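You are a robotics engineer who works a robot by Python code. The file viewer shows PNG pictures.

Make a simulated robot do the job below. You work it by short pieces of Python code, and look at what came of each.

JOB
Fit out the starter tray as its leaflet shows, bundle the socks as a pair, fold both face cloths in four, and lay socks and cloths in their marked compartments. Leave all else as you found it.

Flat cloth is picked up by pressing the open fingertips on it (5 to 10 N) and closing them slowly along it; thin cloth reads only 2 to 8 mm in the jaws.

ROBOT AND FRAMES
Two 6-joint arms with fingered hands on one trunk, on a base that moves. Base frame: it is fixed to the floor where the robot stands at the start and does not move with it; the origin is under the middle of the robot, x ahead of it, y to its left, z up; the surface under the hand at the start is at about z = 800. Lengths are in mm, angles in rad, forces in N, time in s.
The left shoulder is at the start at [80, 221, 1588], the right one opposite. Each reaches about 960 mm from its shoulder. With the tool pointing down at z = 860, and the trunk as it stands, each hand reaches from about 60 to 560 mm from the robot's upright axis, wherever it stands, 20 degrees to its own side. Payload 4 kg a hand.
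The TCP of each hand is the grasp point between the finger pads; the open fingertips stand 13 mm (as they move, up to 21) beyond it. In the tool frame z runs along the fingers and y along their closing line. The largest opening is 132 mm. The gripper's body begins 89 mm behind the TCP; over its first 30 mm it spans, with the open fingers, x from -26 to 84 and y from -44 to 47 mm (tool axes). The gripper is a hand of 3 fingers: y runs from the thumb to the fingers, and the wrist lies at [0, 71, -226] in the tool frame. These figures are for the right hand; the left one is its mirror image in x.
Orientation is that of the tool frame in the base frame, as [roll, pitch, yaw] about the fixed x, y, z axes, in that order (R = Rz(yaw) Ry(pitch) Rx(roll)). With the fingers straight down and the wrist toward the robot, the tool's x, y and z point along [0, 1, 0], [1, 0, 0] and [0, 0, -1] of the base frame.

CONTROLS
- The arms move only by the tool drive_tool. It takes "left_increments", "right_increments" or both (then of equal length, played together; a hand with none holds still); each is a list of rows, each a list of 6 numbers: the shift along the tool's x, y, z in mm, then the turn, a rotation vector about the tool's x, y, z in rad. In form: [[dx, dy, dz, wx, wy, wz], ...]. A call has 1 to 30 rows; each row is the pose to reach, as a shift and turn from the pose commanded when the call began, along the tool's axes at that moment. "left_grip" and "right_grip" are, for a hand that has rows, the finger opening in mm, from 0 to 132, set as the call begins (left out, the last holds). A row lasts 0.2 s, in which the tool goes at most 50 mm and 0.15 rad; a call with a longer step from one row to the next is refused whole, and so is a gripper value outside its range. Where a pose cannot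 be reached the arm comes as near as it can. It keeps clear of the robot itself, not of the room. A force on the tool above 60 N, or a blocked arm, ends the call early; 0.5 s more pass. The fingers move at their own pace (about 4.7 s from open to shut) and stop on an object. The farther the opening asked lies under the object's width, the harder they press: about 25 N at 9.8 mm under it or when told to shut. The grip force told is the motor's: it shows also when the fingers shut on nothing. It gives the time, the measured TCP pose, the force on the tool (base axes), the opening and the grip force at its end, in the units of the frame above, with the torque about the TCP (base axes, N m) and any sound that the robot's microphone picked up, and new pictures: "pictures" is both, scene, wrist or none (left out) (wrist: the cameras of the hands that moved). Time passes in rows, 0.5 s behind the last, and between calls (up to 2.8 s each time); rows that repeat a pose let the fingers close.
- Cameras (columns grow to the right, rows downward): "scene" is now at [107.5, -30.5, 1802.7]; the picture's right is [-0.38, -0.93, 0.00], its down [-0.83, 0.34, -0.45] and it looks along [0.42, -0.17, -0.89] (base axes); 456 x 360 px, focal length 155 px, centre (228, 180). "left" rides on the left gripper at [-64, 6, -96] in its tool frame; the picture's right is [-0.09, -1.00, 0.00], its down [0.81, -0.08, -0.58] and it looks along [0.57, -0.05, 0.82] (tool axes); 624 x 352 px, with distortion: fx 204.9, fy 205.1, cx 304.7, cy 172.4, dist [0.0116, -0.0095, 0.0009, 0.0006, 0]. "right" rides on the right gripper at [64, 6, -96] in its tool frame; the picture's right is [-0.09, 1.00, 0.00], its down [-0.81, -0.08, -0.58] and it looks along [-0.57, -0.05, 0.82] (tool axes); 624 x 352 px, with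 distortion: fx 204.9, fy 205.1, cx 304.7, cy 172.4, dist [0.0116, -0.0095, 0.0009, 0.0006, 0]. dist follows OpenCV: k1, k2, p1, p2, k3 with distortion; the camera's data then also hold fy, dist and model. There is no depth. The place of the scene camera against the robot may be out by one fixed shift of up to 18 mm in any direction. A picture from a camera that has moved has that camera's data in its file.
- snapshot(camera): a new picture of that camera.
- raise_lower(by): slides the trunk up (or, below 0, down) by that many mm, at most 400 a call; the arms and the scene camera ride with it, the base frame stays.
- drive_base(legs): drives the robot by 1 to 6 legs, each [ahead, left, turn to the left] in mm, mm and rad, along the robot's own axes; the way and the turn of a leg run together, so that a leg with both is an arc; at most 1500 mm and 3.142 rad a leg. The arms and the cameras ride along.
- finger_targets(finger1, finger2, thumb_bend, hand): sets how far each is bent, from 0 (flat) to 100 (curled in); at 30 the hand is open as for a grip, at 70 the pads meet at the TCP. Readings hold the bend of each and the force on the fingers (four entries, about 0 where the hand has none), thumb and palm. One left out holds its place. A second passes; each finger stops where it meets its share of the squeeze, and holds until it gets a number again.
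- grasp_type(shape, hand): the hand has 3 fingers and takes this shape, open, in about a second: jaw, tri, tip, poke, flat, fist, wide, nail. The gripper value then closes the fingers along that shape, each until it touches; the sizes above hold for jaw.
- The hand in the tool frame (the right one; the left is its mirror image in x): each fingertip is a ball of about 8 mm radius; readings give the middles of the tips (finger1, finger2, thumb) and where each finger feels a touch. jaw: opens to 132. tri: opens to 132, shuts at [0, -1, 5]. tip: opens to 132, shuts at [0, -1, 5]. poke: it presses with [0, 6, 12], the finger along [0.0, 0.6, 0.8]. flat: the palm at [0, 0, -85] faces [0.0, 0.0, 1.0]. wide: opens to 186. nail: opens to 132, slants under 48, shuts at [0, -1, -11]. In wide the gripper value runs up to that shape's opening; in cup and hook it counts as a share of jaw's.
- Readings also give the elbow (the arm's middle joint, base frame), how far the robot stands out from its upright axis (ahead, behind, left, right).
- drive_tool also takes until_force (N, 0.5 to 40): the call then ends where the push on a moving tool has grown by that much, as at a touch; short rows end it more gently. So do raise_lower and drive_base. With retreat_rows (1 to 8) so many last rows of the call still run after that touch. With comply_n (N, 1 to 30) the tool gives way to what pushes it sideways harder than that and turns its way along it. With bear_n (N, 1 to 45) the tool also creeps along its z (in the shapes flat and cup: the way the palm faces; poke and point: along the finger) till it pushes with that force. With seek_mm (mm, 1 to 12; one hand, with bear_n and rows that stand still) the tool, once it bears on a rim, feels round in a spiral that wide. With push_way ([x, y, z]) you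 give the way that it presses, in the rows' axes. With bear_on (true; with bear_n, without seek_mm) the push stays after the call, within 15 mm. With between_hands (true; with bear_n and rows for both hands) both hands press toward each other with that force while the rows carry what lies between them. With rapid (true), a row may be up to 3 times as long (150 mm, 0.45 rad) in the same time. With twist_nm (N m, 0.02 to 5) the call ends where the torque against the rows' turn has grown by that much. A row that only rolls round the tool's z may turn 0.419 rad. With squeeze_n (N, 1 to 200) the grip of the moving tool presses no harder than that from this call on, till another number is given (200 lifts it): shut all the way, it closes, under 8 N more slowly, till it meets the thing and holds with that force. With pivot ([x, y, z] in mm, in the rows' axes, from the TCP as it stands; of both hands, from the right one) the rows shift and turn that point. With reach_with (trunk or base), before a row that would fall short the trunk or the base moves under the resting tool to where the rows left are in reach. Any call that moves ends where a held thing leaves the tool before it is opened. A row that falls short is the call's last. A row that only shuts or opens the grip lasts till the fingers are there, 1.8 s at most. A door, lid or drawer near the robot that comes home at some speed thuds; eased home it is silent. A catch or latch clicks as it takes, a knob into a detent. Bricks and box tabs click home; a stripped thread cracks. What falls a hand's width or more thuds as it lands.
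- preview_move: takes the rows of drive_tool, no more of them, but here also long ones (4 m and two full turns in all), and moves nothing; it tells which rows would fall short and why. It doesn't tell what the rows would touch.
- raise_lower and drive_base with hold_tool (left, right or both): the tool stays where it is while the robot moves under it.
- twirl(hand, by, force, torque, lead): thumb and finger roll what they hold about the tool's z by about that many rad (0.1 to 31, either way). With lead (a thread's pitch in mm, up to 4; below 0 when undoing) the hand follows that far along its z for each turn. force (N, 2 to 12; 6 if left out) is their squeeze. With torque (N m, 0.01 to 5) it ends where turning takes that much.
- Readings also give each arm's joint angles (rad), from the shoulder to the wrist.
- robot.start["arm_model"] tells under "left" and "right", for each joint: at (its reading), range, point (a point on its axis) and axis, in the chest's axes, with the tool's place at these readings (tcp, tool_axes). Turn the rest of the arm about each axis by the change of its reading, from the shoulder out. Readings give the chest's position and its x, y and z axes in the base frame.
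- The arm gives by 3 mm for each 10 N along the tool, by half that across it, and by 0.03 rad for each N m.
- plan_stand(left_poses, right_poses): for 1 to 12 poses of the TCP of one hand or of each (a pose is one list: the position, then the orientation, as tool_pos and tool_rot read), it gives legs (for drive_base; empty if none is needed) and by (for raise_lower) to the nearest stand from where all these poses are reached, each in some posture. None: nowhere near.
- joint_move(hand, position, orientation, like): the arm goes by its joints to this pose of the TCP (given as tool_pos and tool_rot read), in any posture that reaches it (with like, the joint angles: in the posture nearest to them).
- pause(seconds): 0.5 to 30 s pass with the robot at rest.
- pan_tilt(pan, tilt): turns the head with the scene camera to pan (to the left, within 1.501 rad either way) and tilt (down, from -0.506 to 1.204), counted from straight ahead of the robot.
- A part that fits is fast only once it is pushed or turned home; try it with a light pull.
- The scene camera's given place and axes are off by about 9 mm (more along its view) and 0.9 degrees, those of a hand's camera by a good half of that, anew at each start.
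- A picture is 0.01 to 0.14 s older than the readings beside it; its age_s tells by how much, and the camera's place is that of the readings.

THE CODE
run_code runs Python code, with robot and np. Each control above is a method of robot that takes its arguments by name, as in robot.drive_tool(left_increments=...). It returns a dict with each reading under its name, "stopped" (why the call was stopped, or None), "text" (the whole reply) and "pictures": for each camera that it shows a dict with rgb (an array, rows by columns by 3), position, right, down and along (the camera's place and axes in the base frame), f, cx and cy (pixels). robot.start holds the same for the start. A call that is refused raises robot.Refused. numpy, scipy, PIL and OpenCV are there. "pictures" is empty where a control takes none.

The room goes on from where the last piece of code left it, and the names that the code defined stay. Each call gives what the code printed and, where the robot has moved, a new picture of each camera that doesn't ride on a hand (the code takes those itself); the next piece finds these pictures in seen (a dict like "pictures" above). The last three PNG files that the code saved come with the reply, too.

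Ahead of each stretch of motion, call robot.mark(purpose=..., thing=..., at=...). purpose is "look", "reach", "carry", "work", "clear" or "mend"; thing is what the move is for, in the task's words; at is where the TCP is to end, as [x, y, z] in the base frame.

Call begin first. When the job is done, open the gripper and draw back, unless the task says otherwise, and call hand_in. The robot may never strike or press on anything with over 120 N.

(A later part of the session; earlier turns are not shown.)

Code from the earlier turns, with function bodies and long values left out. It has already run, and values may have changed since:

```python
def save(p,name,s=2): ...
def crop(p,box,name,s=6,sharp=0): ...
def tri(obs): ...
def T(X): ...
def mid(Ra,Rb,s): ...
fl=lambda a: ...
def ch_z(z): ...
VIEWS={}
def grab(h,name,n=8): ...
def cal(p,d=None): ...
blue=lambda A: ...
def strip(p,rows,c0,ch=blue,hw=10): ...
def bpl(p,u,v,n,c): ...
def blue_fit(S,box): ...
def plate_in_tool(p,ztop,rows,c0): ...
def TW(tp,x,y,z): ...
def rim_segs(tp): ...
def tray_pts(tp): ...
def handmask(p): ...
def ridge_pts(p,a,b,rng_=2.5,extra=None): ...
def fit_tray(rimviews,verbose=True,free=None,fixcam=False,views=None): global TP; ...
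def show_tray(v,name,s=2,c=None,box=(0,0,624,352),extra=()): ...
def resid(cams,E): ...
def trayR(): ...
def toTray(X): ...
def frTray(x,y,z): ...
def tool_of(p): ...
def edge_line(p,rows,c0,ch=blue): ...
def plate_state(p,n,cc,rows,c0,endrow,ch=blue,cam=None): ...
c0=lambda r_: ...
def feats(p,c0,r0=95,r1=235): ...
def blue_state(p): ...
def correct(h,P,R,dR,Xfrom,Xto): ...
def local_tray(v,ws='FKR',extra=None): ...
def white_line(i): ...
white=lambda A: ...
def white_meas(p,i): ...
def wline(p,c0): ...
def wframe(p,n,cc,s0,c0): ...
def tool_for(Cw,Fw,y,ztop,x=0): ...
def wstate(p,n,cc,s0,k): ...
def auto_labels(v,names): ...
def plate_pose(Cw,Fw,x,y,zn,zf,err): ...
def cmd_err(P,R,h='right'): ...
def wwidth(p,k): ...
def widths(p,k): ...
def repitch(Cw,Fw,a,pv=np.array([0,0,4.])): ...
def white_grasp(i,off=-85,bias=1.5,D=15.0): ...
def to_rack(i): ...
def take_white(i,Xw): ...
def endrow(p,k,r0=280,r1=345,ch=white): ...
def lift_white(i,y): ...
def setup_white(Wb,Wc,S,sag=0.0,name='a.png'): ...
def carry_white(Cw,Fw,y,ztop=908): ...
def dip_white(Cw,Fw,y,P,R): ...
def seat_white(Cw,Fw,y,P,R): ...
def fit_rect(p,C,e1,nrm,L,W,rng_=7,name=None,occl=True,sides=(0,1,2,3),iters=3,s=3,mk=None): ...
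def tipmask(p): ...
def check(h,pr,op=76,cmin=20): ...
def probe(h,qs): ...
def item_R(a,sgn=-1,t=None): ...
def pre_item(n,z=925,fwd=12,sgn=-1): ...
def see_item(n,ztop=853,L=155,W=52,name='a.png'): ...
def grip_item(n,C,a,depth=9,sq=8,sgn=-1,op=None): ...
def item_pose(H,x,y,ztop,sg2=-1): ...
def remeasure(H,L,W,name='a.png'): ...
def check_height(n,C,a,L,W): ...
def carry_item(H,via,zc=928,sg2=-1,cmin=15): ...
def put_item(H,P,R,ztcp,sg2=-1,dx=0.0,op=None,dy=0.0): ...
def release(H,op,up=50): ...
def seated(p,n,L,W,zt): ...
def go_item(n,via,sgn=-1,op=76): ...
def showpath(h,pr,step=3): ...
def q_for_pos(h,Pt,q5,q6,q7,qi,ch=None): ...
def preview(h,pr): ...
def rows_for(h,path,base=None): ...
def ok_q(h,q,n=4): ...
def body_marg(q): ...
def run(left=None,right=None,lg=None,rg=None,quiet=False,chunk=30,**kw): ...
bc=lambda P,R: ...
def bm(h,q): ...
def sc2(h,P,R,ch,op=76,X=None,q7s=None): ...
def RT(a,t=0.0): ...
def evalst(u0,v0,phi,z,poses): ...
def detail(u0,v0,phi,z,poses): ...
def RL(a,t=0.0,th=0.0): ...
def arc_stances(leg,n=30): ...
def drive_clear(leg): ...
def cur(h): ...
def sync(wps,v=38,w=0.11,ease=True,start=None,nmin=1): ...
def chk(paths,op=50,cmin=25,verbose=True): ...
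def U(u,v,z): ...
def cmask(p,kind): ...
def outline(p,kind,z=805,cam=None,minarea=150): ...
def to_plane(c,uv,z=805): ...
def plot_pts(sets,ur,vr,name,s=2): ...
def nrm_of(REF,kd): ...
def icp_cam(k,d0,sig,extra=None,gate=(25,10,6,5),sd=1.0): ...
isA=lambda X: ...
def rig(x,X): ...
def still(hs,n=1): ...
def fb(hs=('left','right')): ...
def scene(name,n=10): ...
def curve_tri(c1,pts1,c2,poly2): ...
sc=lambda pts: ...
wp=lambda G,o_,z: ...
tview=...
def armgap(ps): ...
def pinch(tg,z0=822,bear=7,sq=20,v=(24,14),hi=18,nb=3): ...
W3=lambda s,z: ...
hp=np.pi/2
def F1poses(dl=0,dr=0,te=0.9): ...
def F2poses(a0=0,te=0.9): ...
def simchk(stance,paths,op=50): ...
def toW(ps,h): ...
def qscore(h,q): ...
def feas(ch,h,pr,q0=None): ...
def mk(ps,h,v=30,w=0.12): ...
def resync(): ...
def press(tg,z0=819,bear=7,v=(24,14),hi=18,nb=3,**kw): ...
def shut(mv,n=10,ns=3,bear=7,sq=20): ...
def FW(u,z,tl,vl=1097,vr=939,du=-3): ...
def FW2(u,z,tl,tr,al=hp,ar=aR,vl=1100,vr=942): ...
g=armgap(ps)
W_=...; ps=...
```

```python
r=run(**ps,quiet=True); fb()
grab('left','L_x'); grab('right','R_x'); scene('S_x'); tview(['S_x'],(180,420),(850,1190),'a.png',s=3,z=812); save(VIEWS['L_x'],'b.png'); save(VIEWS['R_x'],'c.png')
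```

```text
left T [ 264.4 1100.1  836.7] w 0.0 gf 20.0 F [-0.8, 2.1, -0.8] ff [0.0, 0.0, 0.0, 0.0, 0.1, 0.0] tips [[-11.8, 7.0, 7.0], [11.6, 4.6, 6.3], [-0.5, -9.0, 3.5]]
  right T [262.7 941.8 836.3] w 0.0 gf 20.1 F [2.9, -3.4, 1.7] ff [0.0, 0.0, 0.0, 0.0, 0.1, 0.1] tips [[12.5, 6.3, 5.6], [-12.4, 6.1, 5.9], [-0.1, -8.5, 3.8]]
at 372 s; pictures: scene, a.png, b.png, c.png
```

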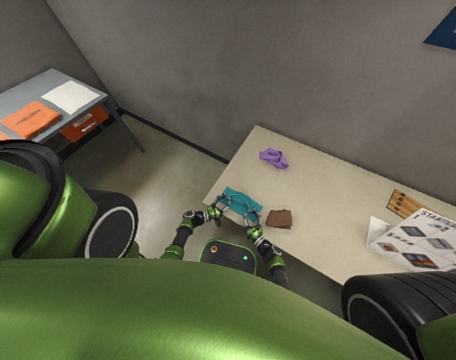

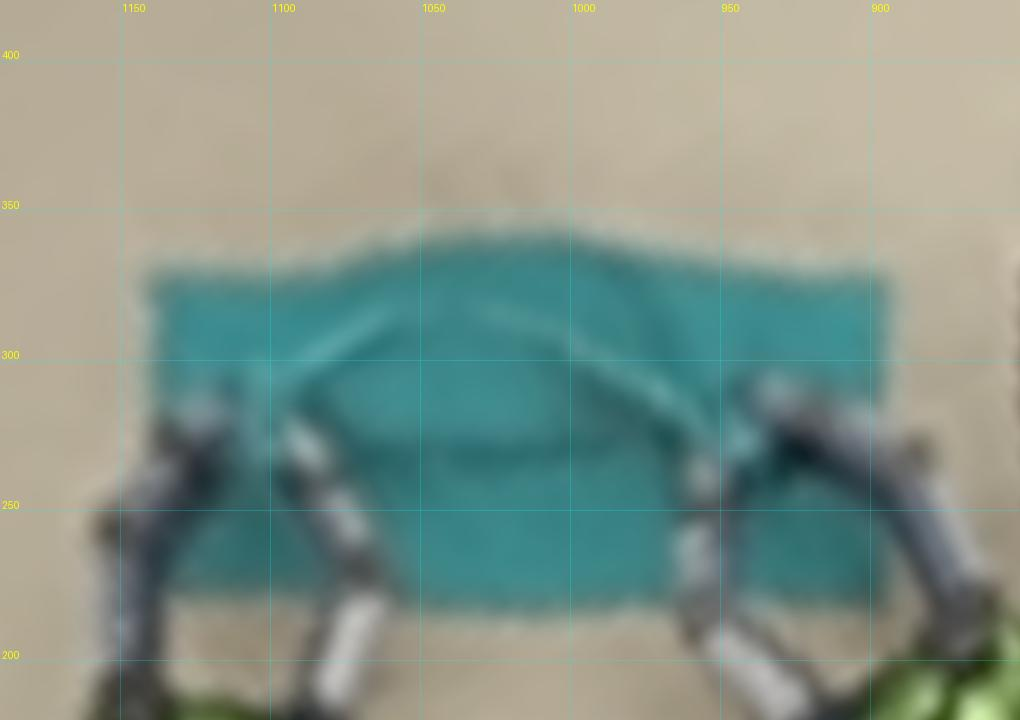

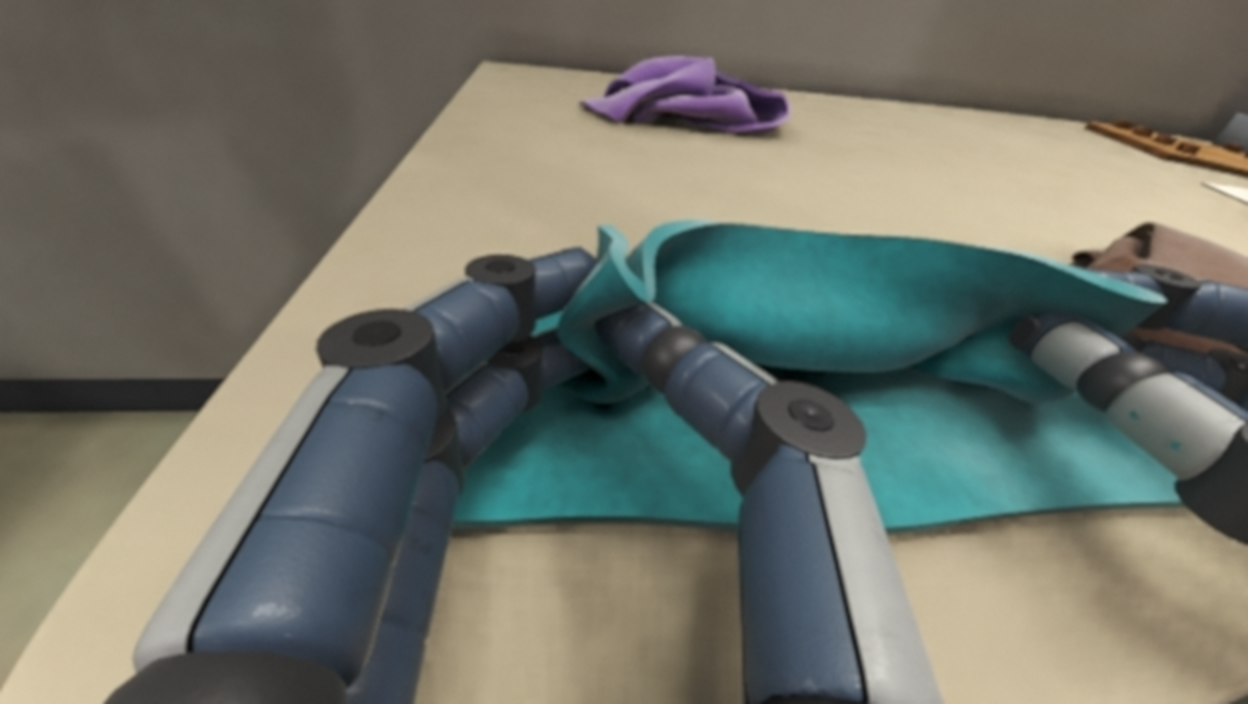

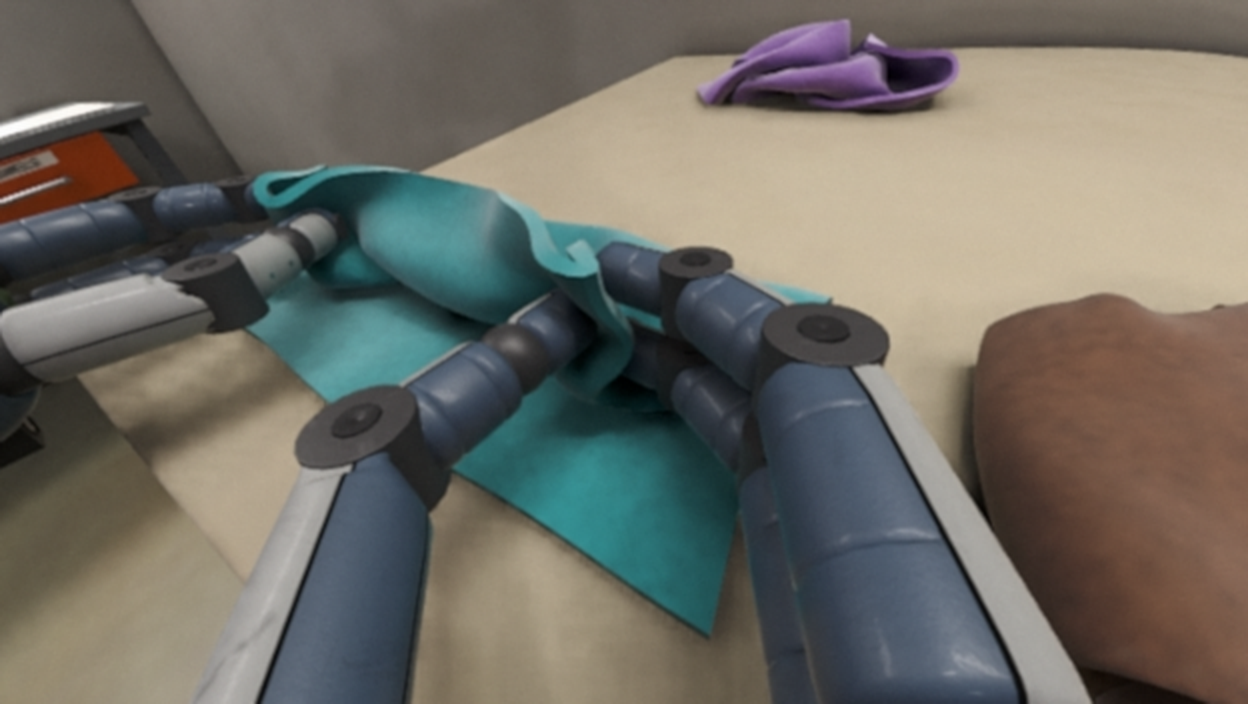

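```python
te,ar,al=1.45,-1.0,hp-0.1
W_=[FW2(267,837,te,te,al,ar,1111,932)]
ps=sync({'left':[w_[0] for w_ in W_],'right':[w_[1] for w_ in W_]},v=5,w=0.05); r=run(**ps,quiet=True)
robot.mark(purpose='clear',thing='teal face cloth',at=fl(U(260,930,900)))
r=run(**still(('left','right'),1),lg=34,rg=34,quiet=True); fb()
grab('left','L_x'); grab('right','R_x'); scene('S_x'); tview(['S_x'],(180,420),(850,1190),'a.png',s=3,z=812); save(VIEWS['L_x'],'b.png'); save(VIEWS['R_x'],'c.png')
```

```text
left T [ 265.4 1108.7  835.5] w 34.7 gf 0.1 F [-1.2, 2.0, -1.0] ff [0.0, 0.1, 0.0, 0.0, 0.1, 0.1] tips [[-12.1, 25.2, 4.4], [12.3, 24.5, 4.9], [0.5, -25.9, 4.1]]
  right T [266.7 935.3 837.4] w 36.3 gf 0.0 F [2.2, -4.2, 1.1] ff [0.0, 0.0, 0.1, 0.0, 0.0, 0.0] tips [[12.2, 26.1, 4.7], [-12.2, 24.4, 5.2], [0.6, -25.9, 4.2]]
at 376 s; pictures: scene, a.png, b.png, c.png
```

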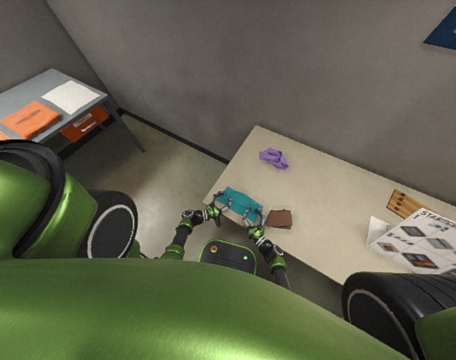

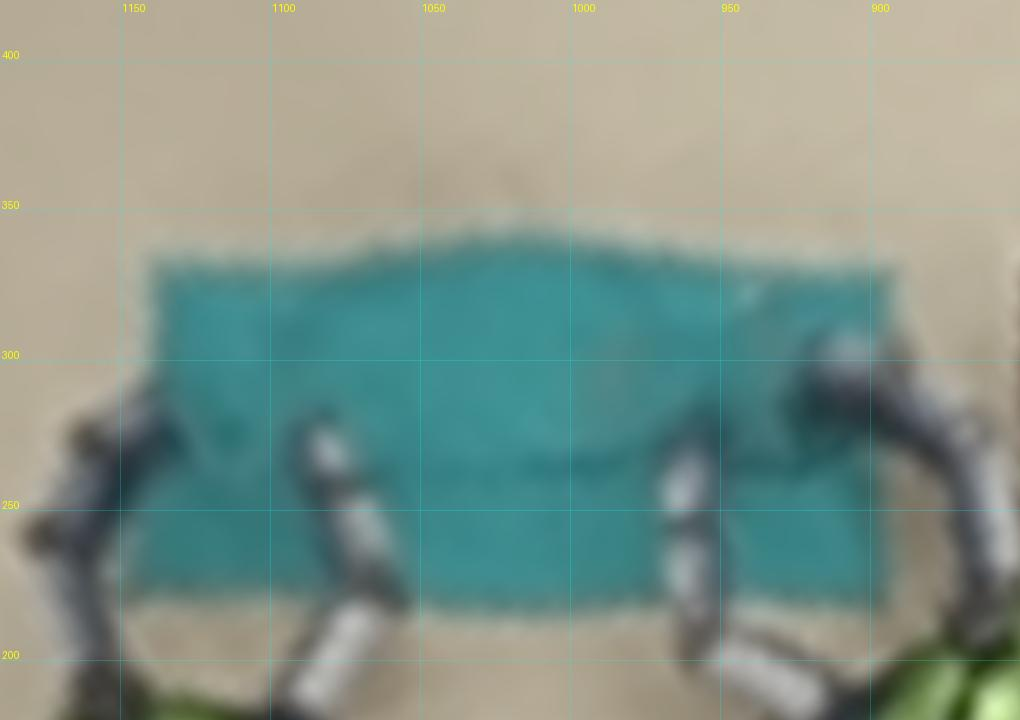

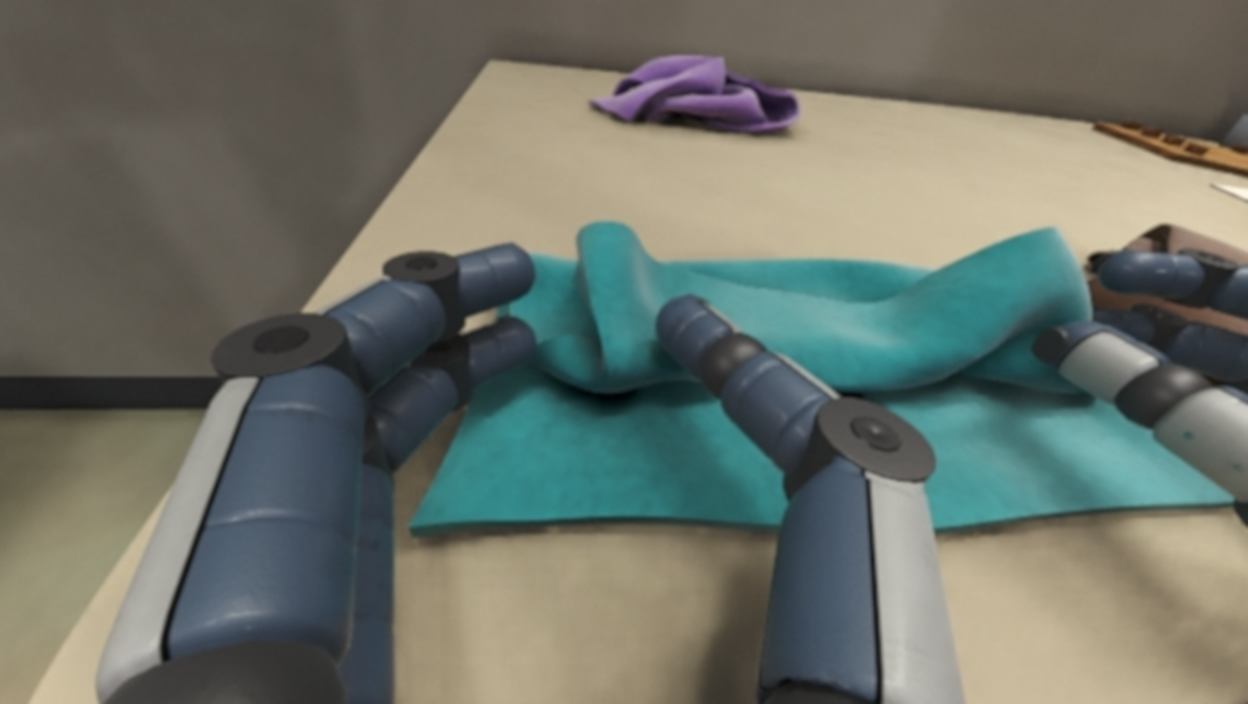

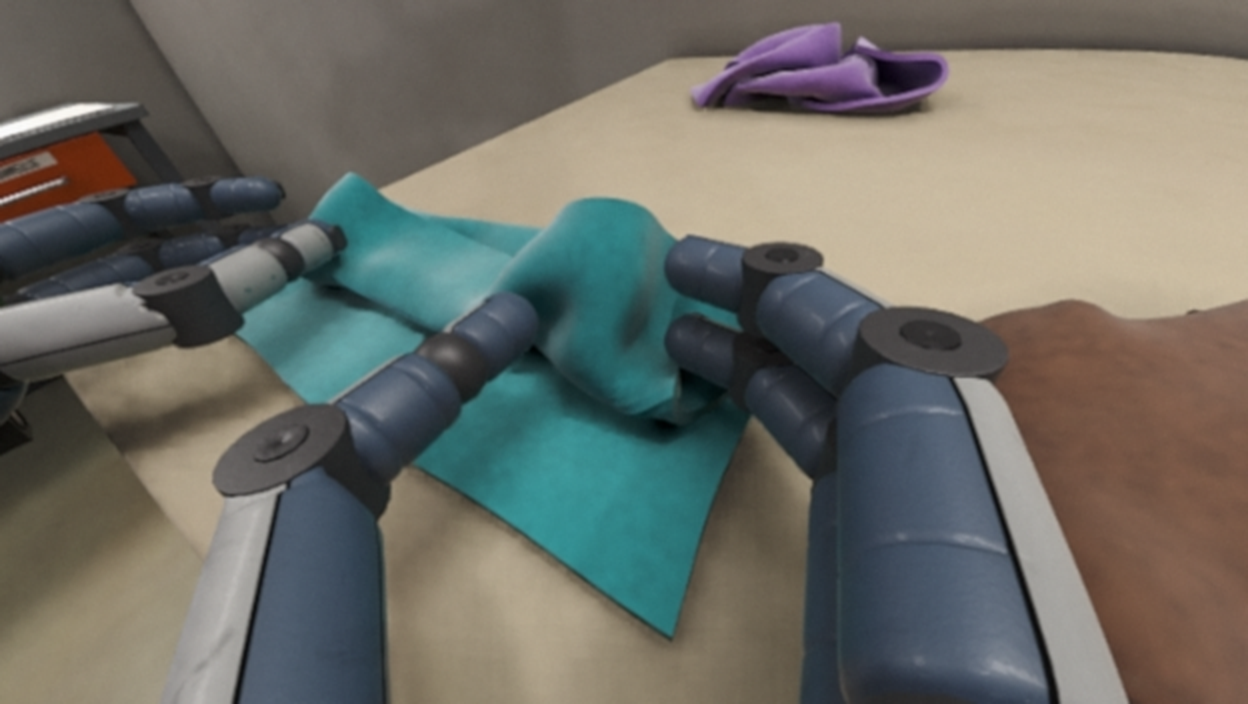

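```python
resync(); Lc=cur('left'); Rc=cur('right')
robot.mark(purpose='mend',thing='teal face cloth: turned-back edge',at=fl(U(305,930,835)))
for aL,aRr,thR in ((2.5,-0.4,-0.15),(2.45,-0.5,-0.15),(2.4,-0.55,-0.2)):
    Le=RL(aL,0,0.05); Re=RL(aRr,0,thR)
    ps=sync({'left':[(Lc[0]+[0,0,32],Lc[1]),(U(285,1112,893),mid(Lc[1],Le,0.5)),(U(300,1112,888),Le)],'right':[(Rc[0]+[0,0,32],mid(Rc[1],Re,0.05)),(U(285,932,893),mid(Rc[1],Re,0.5)),(U(300,932,888),Re)]},v=24,w=0.11)
    print(aL,aRr); ok=chk(ps)
    if ok: g=armgap(ps); print(g); break
```

```text
2.5 -0.4
left 18 rows {'clear': 730.2, 'marg': 0.57, 'jump': 0.25} end q [-0.2  -0.13  0.    1.89  0.51 -1.2   2.37]
   body 0.28 q6min -1.25 q4min 1.37
right row 16 unreachable [ 94. 974. 889.]
2.45 -0.5
left 18 rows {'clear': 730.19, 'marg': 0.57, 'jump': 0.24} end q [-0.19 -0.12  0.    1.88  0.53 -1.23  2.32]
   body 0.27 q6min -1.25 q4min 1.37
right 18 rows {'clear': 456.31, 'marg': 0.0, 'jump': 0.2} end q [-0.31 -0.04  0.    1.83  0.54 -2.01  1.27]
   body 0.22 q6min -2.01 q4min 1.48
[ 80.  81.  80.  81.  82.  84.  87.  90.  93.  97. 100.  93.  86.  77.  68.  61.  54.  52.]
at 376 s; pictures: scene
```

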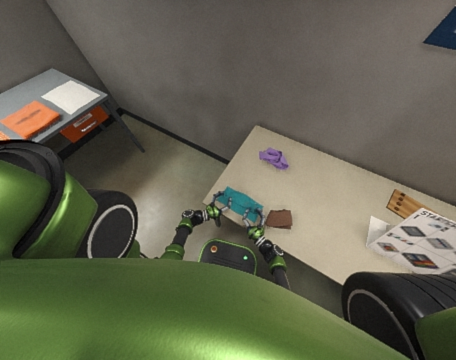

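```python
Le=RL(2.5,0,0.05); Re=RL(-0.5,0,-0.28)
ps=sync({'left':[(Lc[0]+[0,0,32],Lc[1]),(U(285,1112,890),mid(Lc[1],Le,0.5)),(U(300,1112,882),Le)],'right':[(Rc[0]+[0,0,32],mid(Rc[1],Re,0.05)),(U(285,932,890),mid(Rc[1],Re,0.5)),(U(300,932,882),Re)]},v=24,w=0.12)
if chk(ps): r=run(**ps,lg=44,rg=44,quiet=True); fb()
grab('left','L_z'); grab('right','R_z'); scene('S_z'); tview(['S_z','L_z','R_z'],(180,420),(850,1190),'a.png',s=1.8,z=818); save(VIEWS['L_z'],'b.png'); save(VIEWS['R_z'],'c.png')
```

```text
left 17 rows {'clear': 730.19, 'marg': 0.58, 'jump': 0.27} end q [-0.2  -0.13  0.    1.87  0.51 -1.19  2.36]
   body 0.27 q6min -1.25 q4min 1.37
right 17 rows {'clear': 456.78, 'marg': 0.08, 'jump': 0.21} end q [-0.38 -0.07  0.    1.86  0.41 -1.93  1.29]
   body 0.22 q6min -1.93 q4min 1.48
  left T [ 301.6 1114.9  882.9] w 44.1 gf 0.0 F [-1.1, 0.5, -0.2] ff [0.1, 0.1, 0.0, 0.0, 0.0, 0.0] tips [[-12.5, 29.4, 4.6], [10.9, 29.7, 4.9], [-0.6, -31.4, 3.7]]
  right T [299.  929.4 882. ] w 45.2 gf 0.1 F [0.5, 0.3, 0.1] ff [0.1, 0.1, 0.0, 0.0, 0.0, 0.0] tips [[11.2, 29.7, 5.4], [-11.2, 29.9, 5.5], [-0.4, -31.2, 4.4]]
at 380 s; pictures: scene, a.png, b.png, c.png
```

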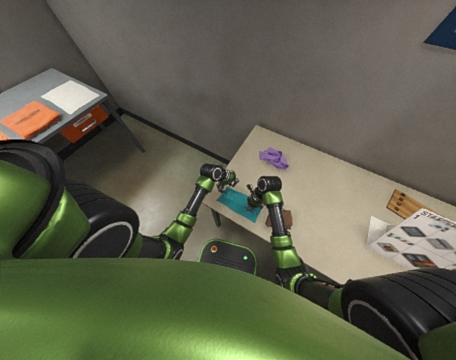

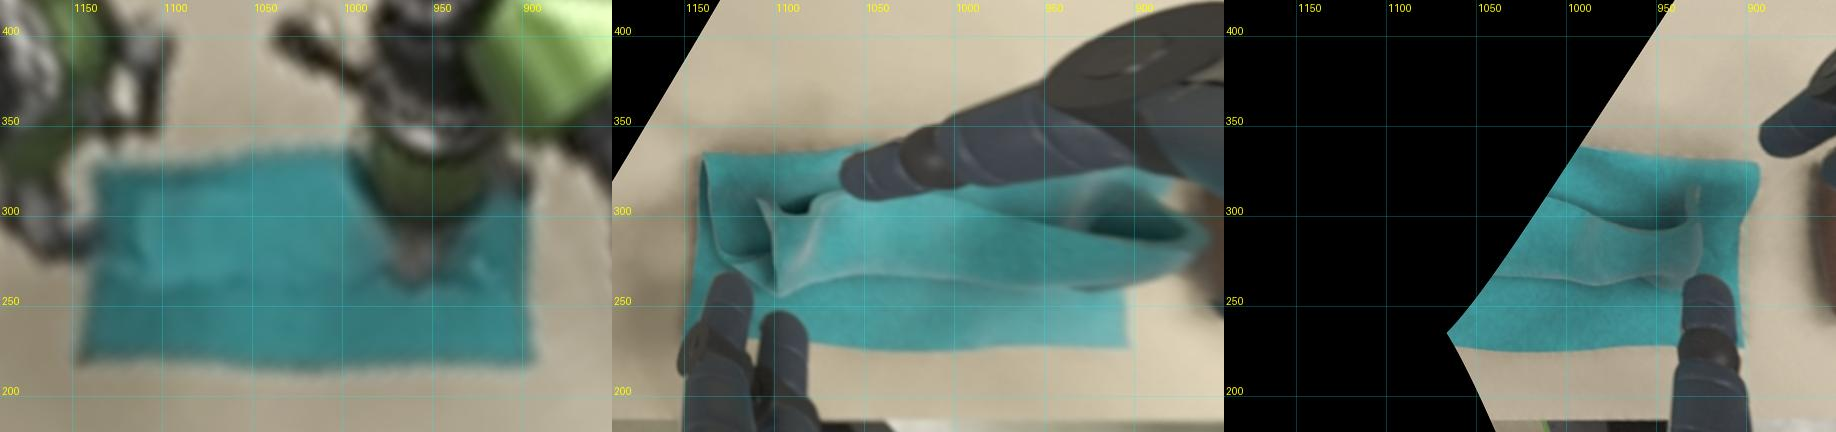

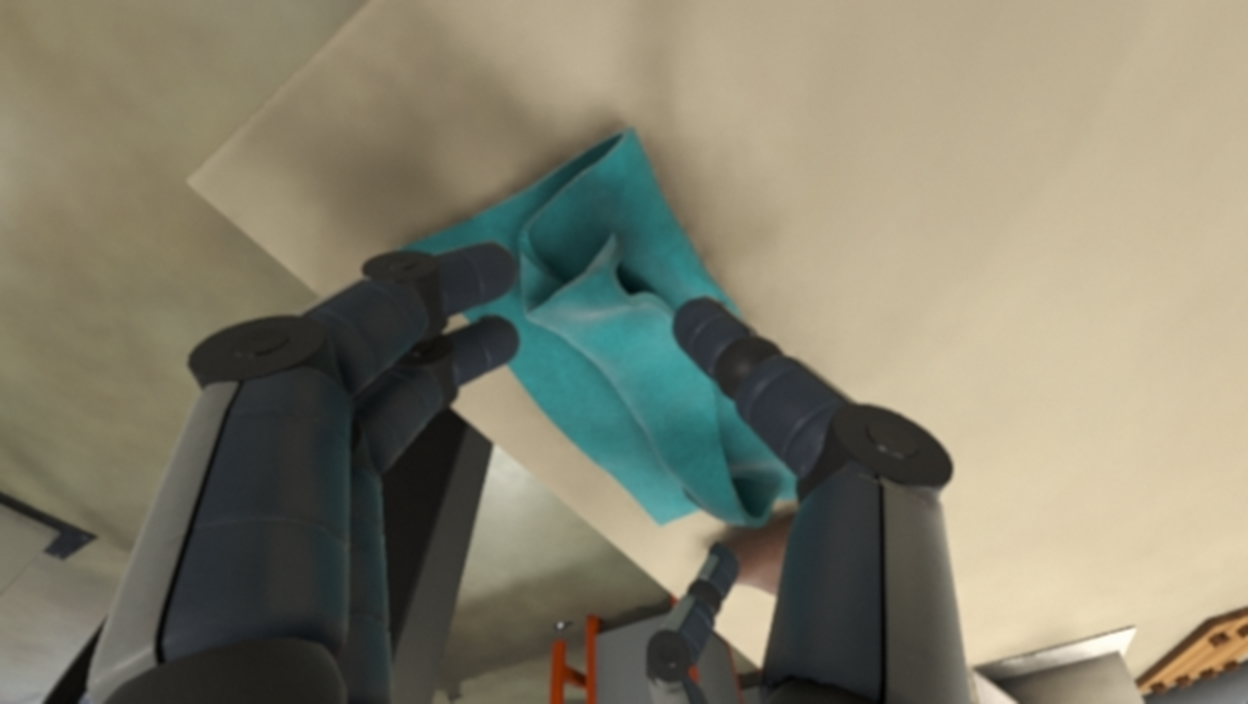

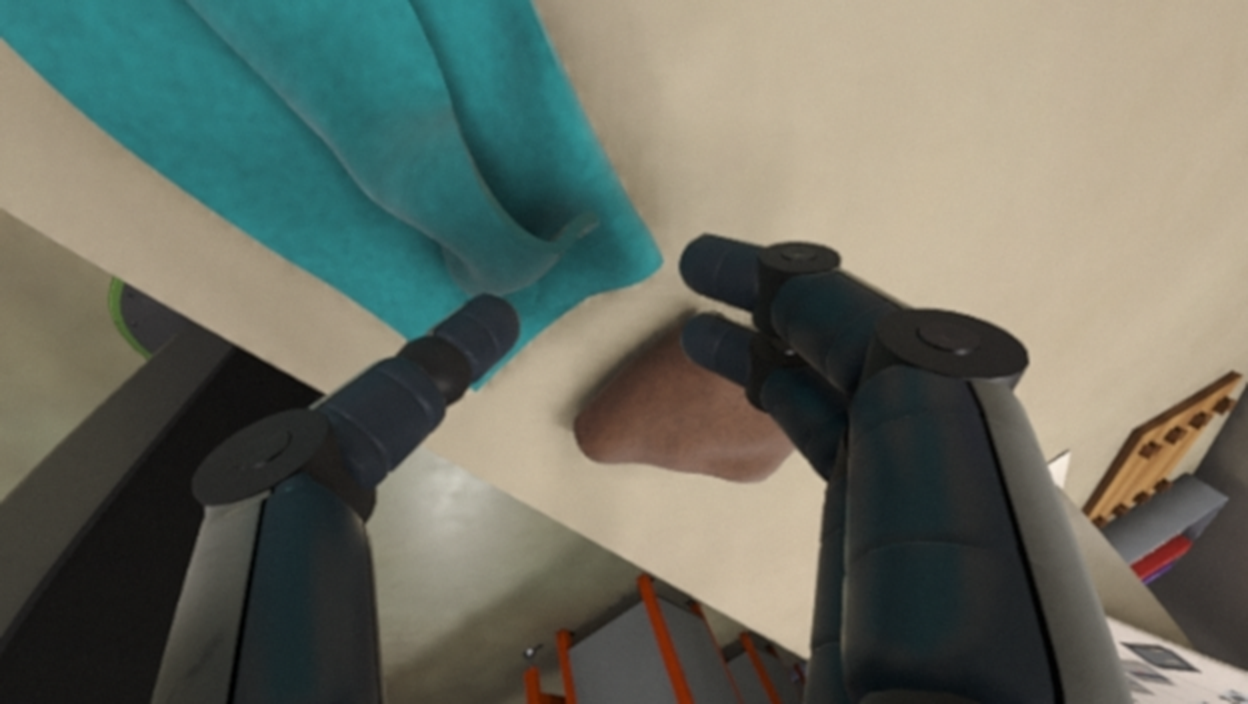

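```python
def T3(obs,s=2):
    X,e=tri([(cal(VIEWS[k]),u/s,v/s) for k,u,v in obs]); return T(X).round(1),[x.tolist() for x in e]
print('left apex',T3([('L_x',605,223),('R_x',352,174)])); print('left apex+z',T3([('L_x',605,223),('R_x',352,174),('L_z',612,236)]))
print('left nose',T3([('L_x',606,372),('L_z',527,312)]))
print('right apex',T3([('L_x',1048,228),('R_x',610,199)])); print('right apex+z',T3([('L_x',1048,228),('R_x',610,199),('L_z',757,520)]))
print('right corner',T3([('R_z',596,222),('L_z',780,476)]))
crop(VIEWS['L_z'],(230,55,410,275),'a.png',5); crop(VIEWS['R_z'],(170,20,350,200),'b.png',5)
for k in('L_z','R_z'): print(k,T(cal(VIEWS[k])['position']).round())
```

```text
left apex (array([ 303. , 1102.6,  847.4]), [[0.0, -1.0], [0.1, 0.7]])
left apex+z (array([ 309.5, 1110.3,  843.2]), [[-12.2, -0.3], [3.6, 1.7], [2.0, 11.3]])
left nose (array([ 259. , 1102.2,  822. ]), [[2.4, -0.9], [-1.1, -1.3]])
right apex (array([295.1, 947.7, 857.9]), [[0.2, -0.8], [-0.1, 0.9]])
right apex+z (array([297.5, 946.4, 858.2]), [[-0.8, -2.6], [3.7, -0.9], [-3.2, -1.0]])
right corner (array([317.8, 932.3, 831.8]), [[2.7, -1.7], [-1.9, 0.4]])
L_z [ 334. 1168.  981.]
R_z [311. 989. 975.]
at 380 s; pictures: a.png, b.png
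```

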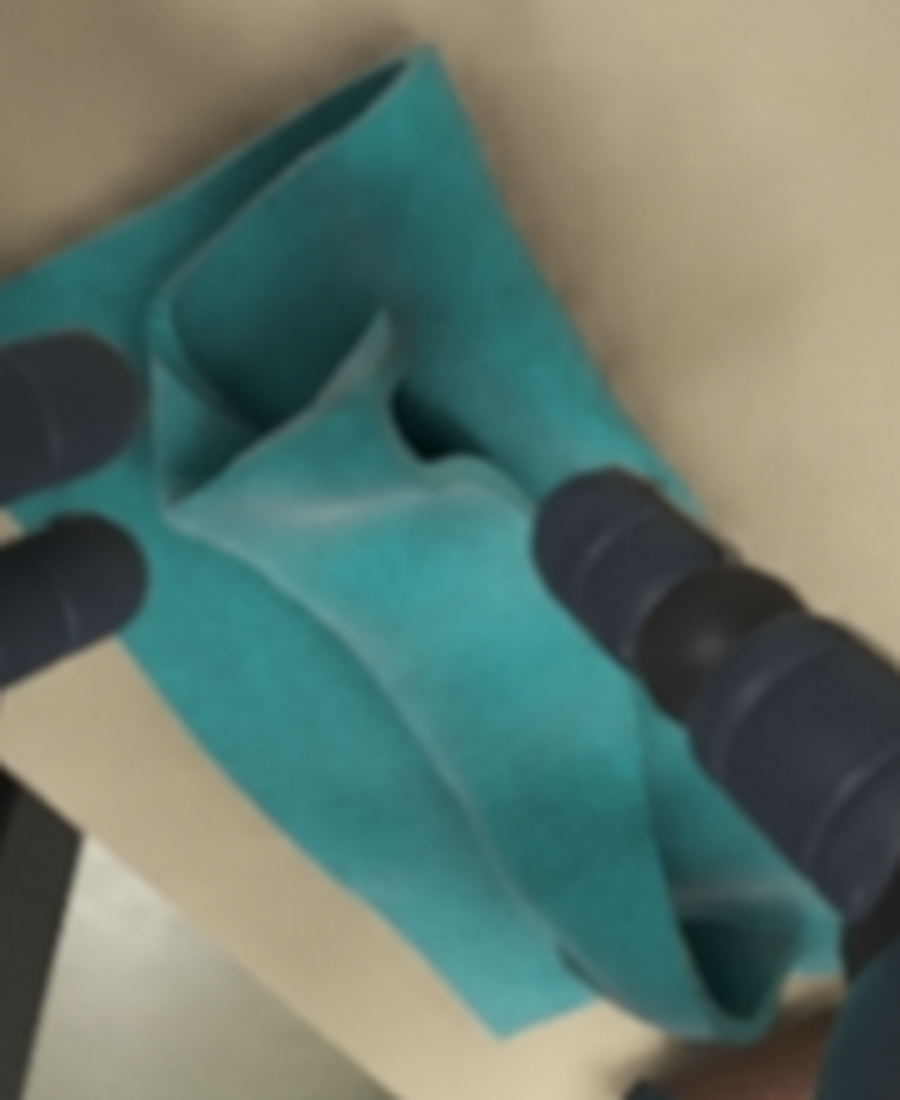

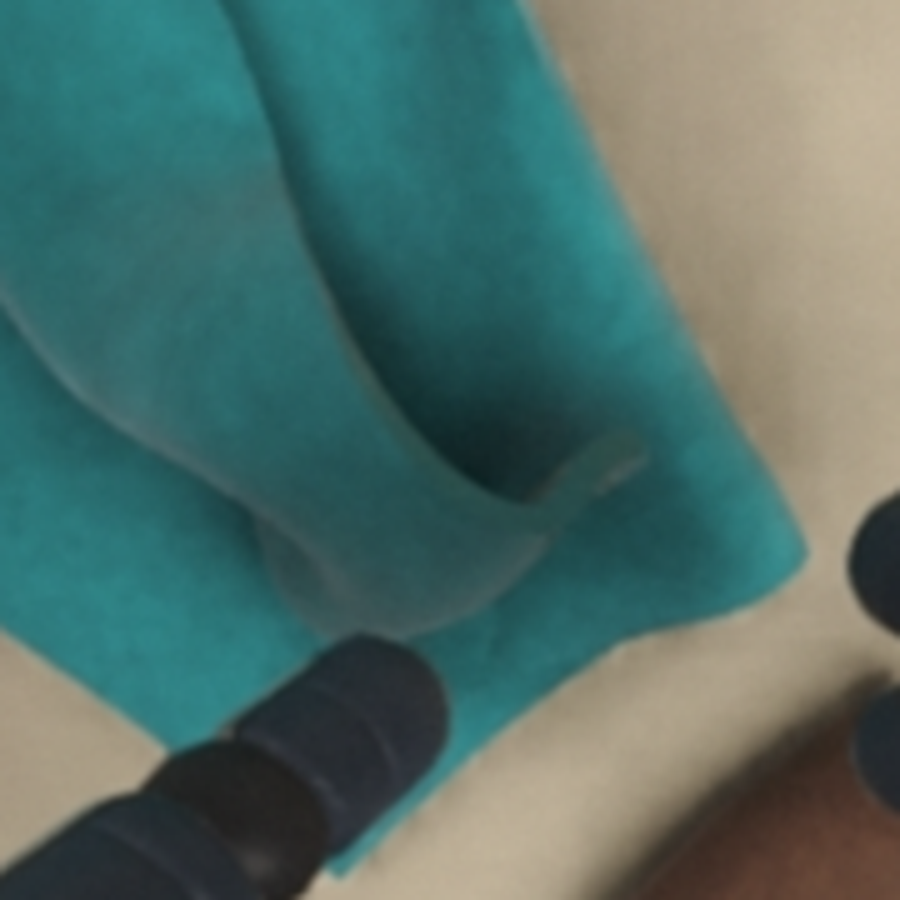

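```python
resync(); Rl2=RL(2.83,0,0.0); Rr2=RL(-0.5,0,-0.14)
ps=sync({'left':[(U(294,1109,862),Rl2),(U(293,1108,837),Rl2)],'right':[(U(298,964,862),RL(-0.5,0,-0.22)),(U(298,966,838),Rr2)]},v=[22,12],w=0.11); g=armgap(ps); print(g)
if chk(ps) and g.min()>12: r=run(**ps,quiet=True); fb()
grab('left','L_x'); grab('right','R_x'); save(VIEWS['L_x'],'b.png'); save(VIEWS['R_x'],'c.png')
```

```text
[38. 24. 13.  9. 10. 11. 13.]
left 7 rows {'clear': 737.32, 'marg': 0.21, 'jump': 0.13} end q [-0.3  -0.16  0.    1.78  0.23 -0.96  2.77]
   body 0.69 q6min -1.17 q4min 1.78
right 7 rows {'clear': 519.9, 'marg': 0.09, 'jump': 0.04} end q [-0.38  0.01  0.    1.64  0.53 -1.84  1.26]
   body 0.78 q6min -1.92 q4min 1.64
at 380 s; pictures: scene, b.png, c.png
```

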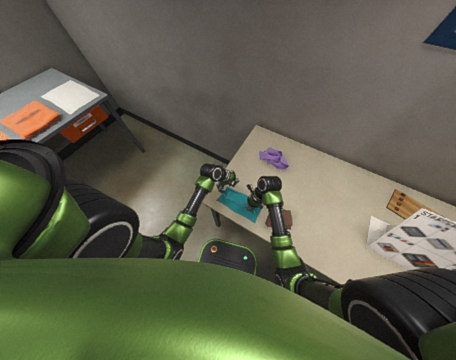

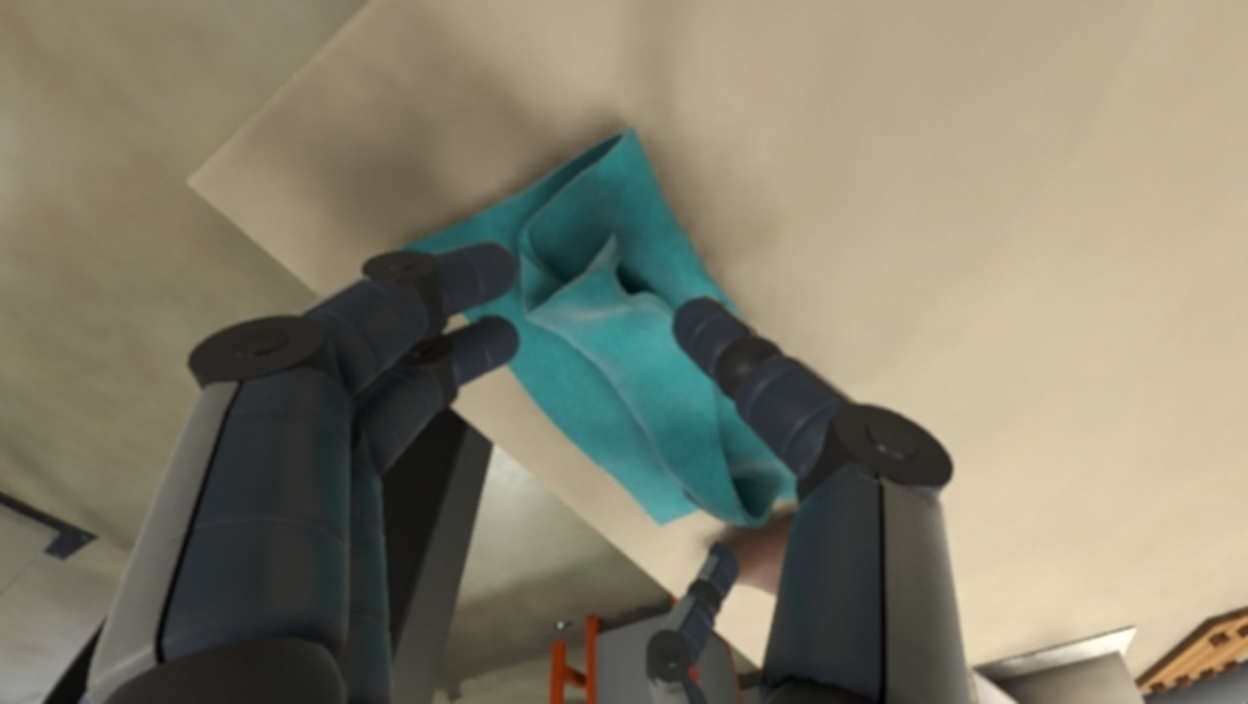

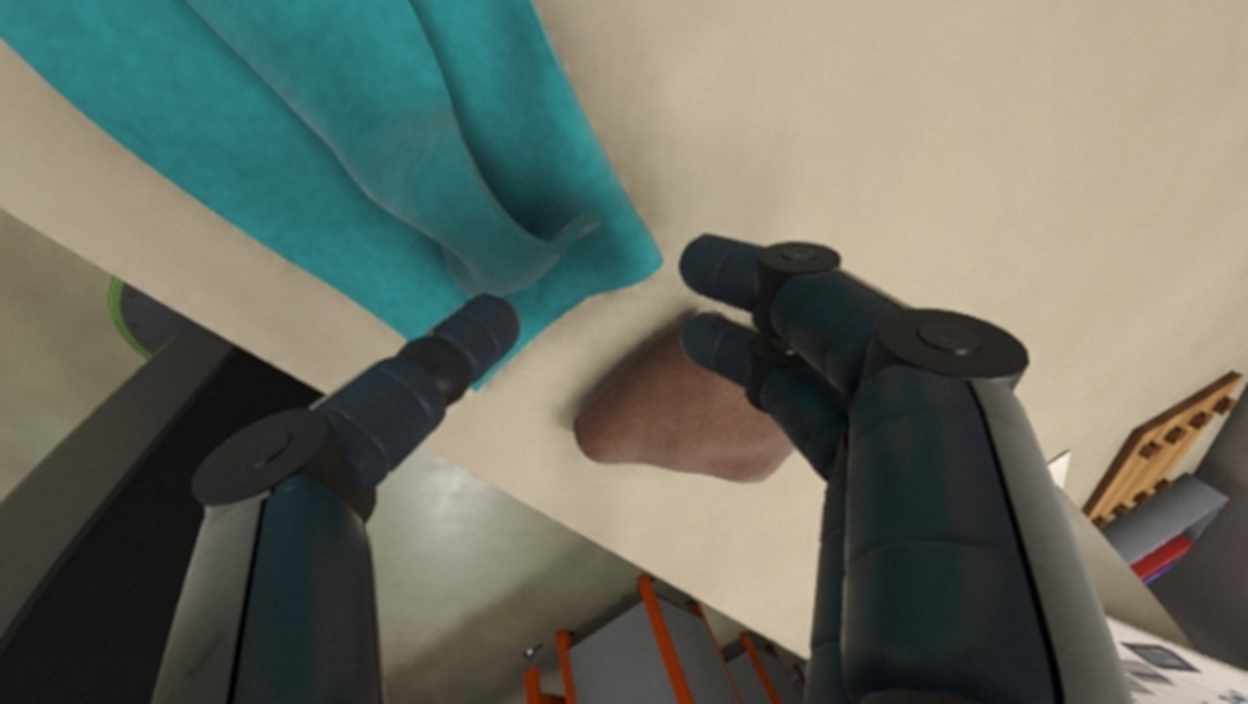

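```python
Rl2=RL(2.83,0.16,0.0); Rr2=RL(-0.5,0.16,-0.12)
ps=sync({'left':[(U(294,1109,862),Rl2),(U(293,1108,837),Rl2)],'right':[(U(298,964,862),RL(-0.5,0.14,-0.2)),(U(298,966,838),Rr2)]},v=[22,12],w=0.11); g=armgap(ps); print(g)
if chk(ps) and g.min()>20: r=run(**ps,quiet=True); fb()
grab('left','L_x'); grab('right','R_x'); save(VIEWS['L_x'],'b.png'); save(VIEWS['R_x'],'c.png')
```

```text
[43. 37. 35. 39. 41. 43. 44.]
left 7 rows {'clear': 741.84, 'marg': 0.29, 'jump': 0.1} end q [-0.2  -0.13  0.    1.74  0.44 -1.04  2.69]
   body 0.71 q6min -1.19 q4min 1.74
right 7 rows {'clear': 511.61, 'marg': 0.1, 'jump': 0.04} end q [-0.33 -0.08  0.    1.71  0.59 -1.75  1.14]
   body 0.76 q6min -1.91 q4min 1.71
  left T [ 293.6 1108.   837.2] w 44.1 gf 0.1 F [-0.6, -0.2, 0.2] ff [0.0, 0.1, 0.0, 0.1, 0.0, 0.0] tips [[-12.5, 29.4, 4.6], [10.9, 29.7, 4.9], [-0.6, -31.4, 3.7]]
  right T [298.2 965.6 837.5] w 45.2 gf 0.1 F [0.2, -0.5, -0.1] ff [0.1, 0.1, 0.0, 0.0, 0.0, 0.0] tips [[11.2, 29.7, 5.4], [-11.2, 29.9, 5.5], [-0.4, -31.2, 4.4]]
at 382 s; pictures: scene, b.png, c.png
```

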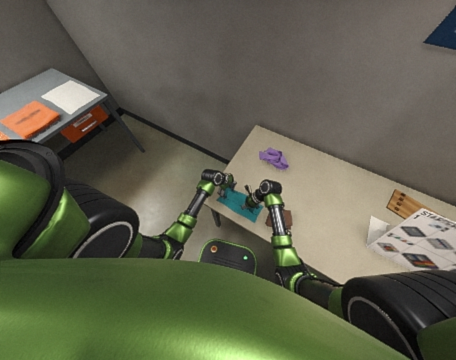

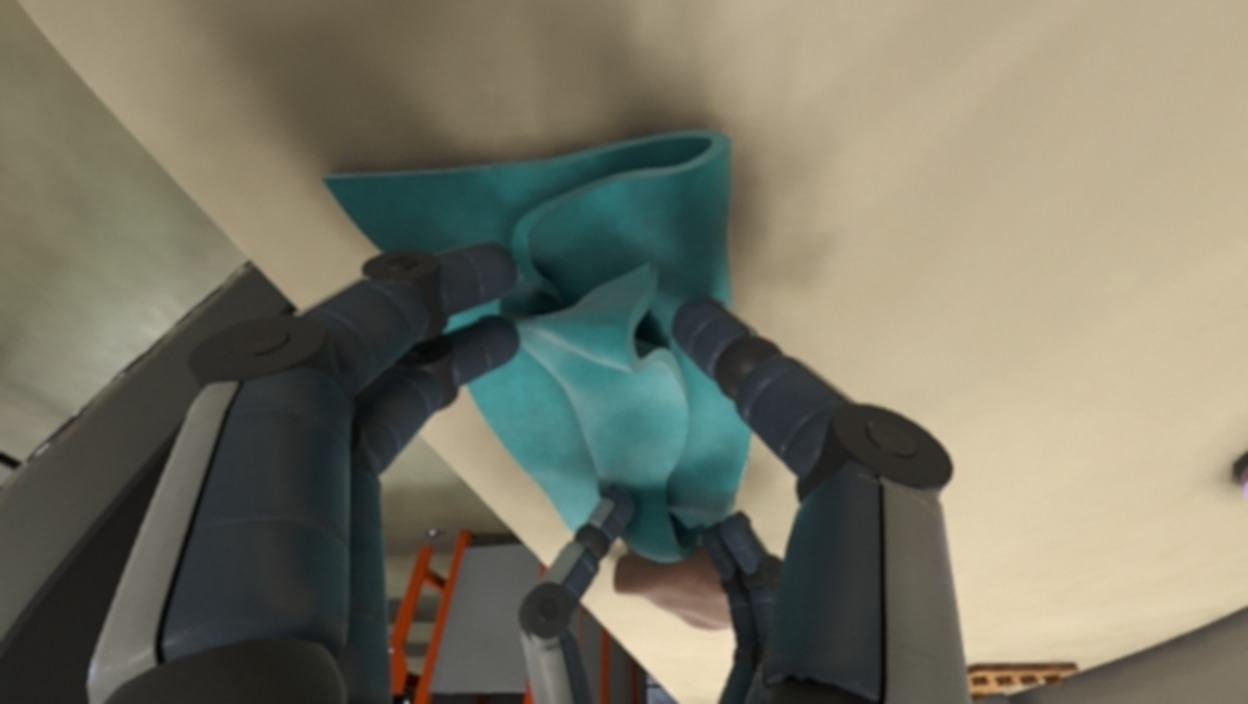

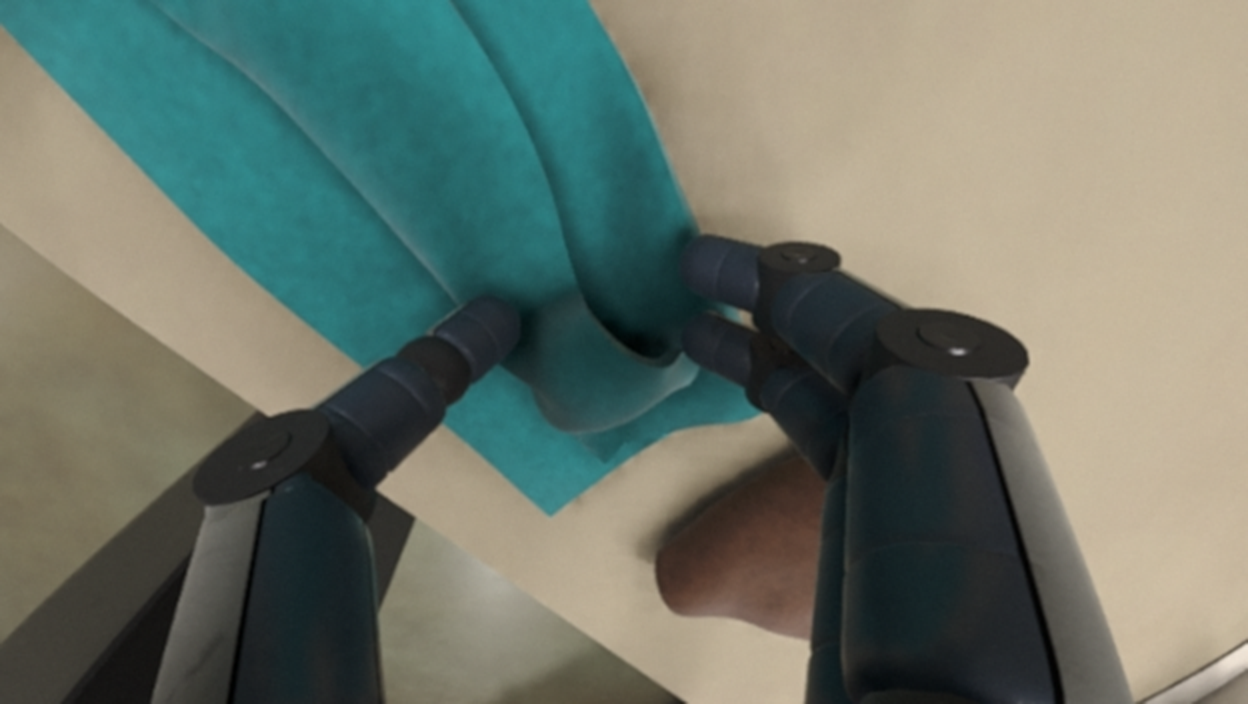

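```python
ps={}
for h,tg in (('left',U(281,1102,836)),('right',U(281,953,837))):
    P,R_=cur(h); ps[h]=[(P+(tg-P)*k/7,R_) for k in range(1,8)]+[(tg,R_)]*3
r=run(**ps,lg=0,rg=0,squeeze_n=20,quiet=True); fb(); print(r['time'])
grab('left','L_x'); grab('right','R_x'); save(VIEWS['L_x'],'b.png'); save(VIEWS['R_x'],'c.png')
```

```text
left T [ 281.9 1101.4  836.3] w 0.0 gf 19.7 F [-0.7, 1.0, -0.8] ff [0.1, 0.0, 0.0, 0.0, 0.1, 0.1] tips [[-12.0, 6.4, 5.5], [12.2, 5.5, 5.8], [0.1, -6.8, 6.0]]
  right T [280.9 952.8 836.4] w 0.0 gf 10.5 F [0.6, -0.1, 0.3] ff [0.0, 0.0, 0.1, 0.0, 0.0, 0.1] tips [[11.4, 5.1, 5.5], [-11.4, 7.1, 7.5], [0.3, -9.2, 6.3]]
384.8
at 386 s; pictures: scene, b.png, c.png
```

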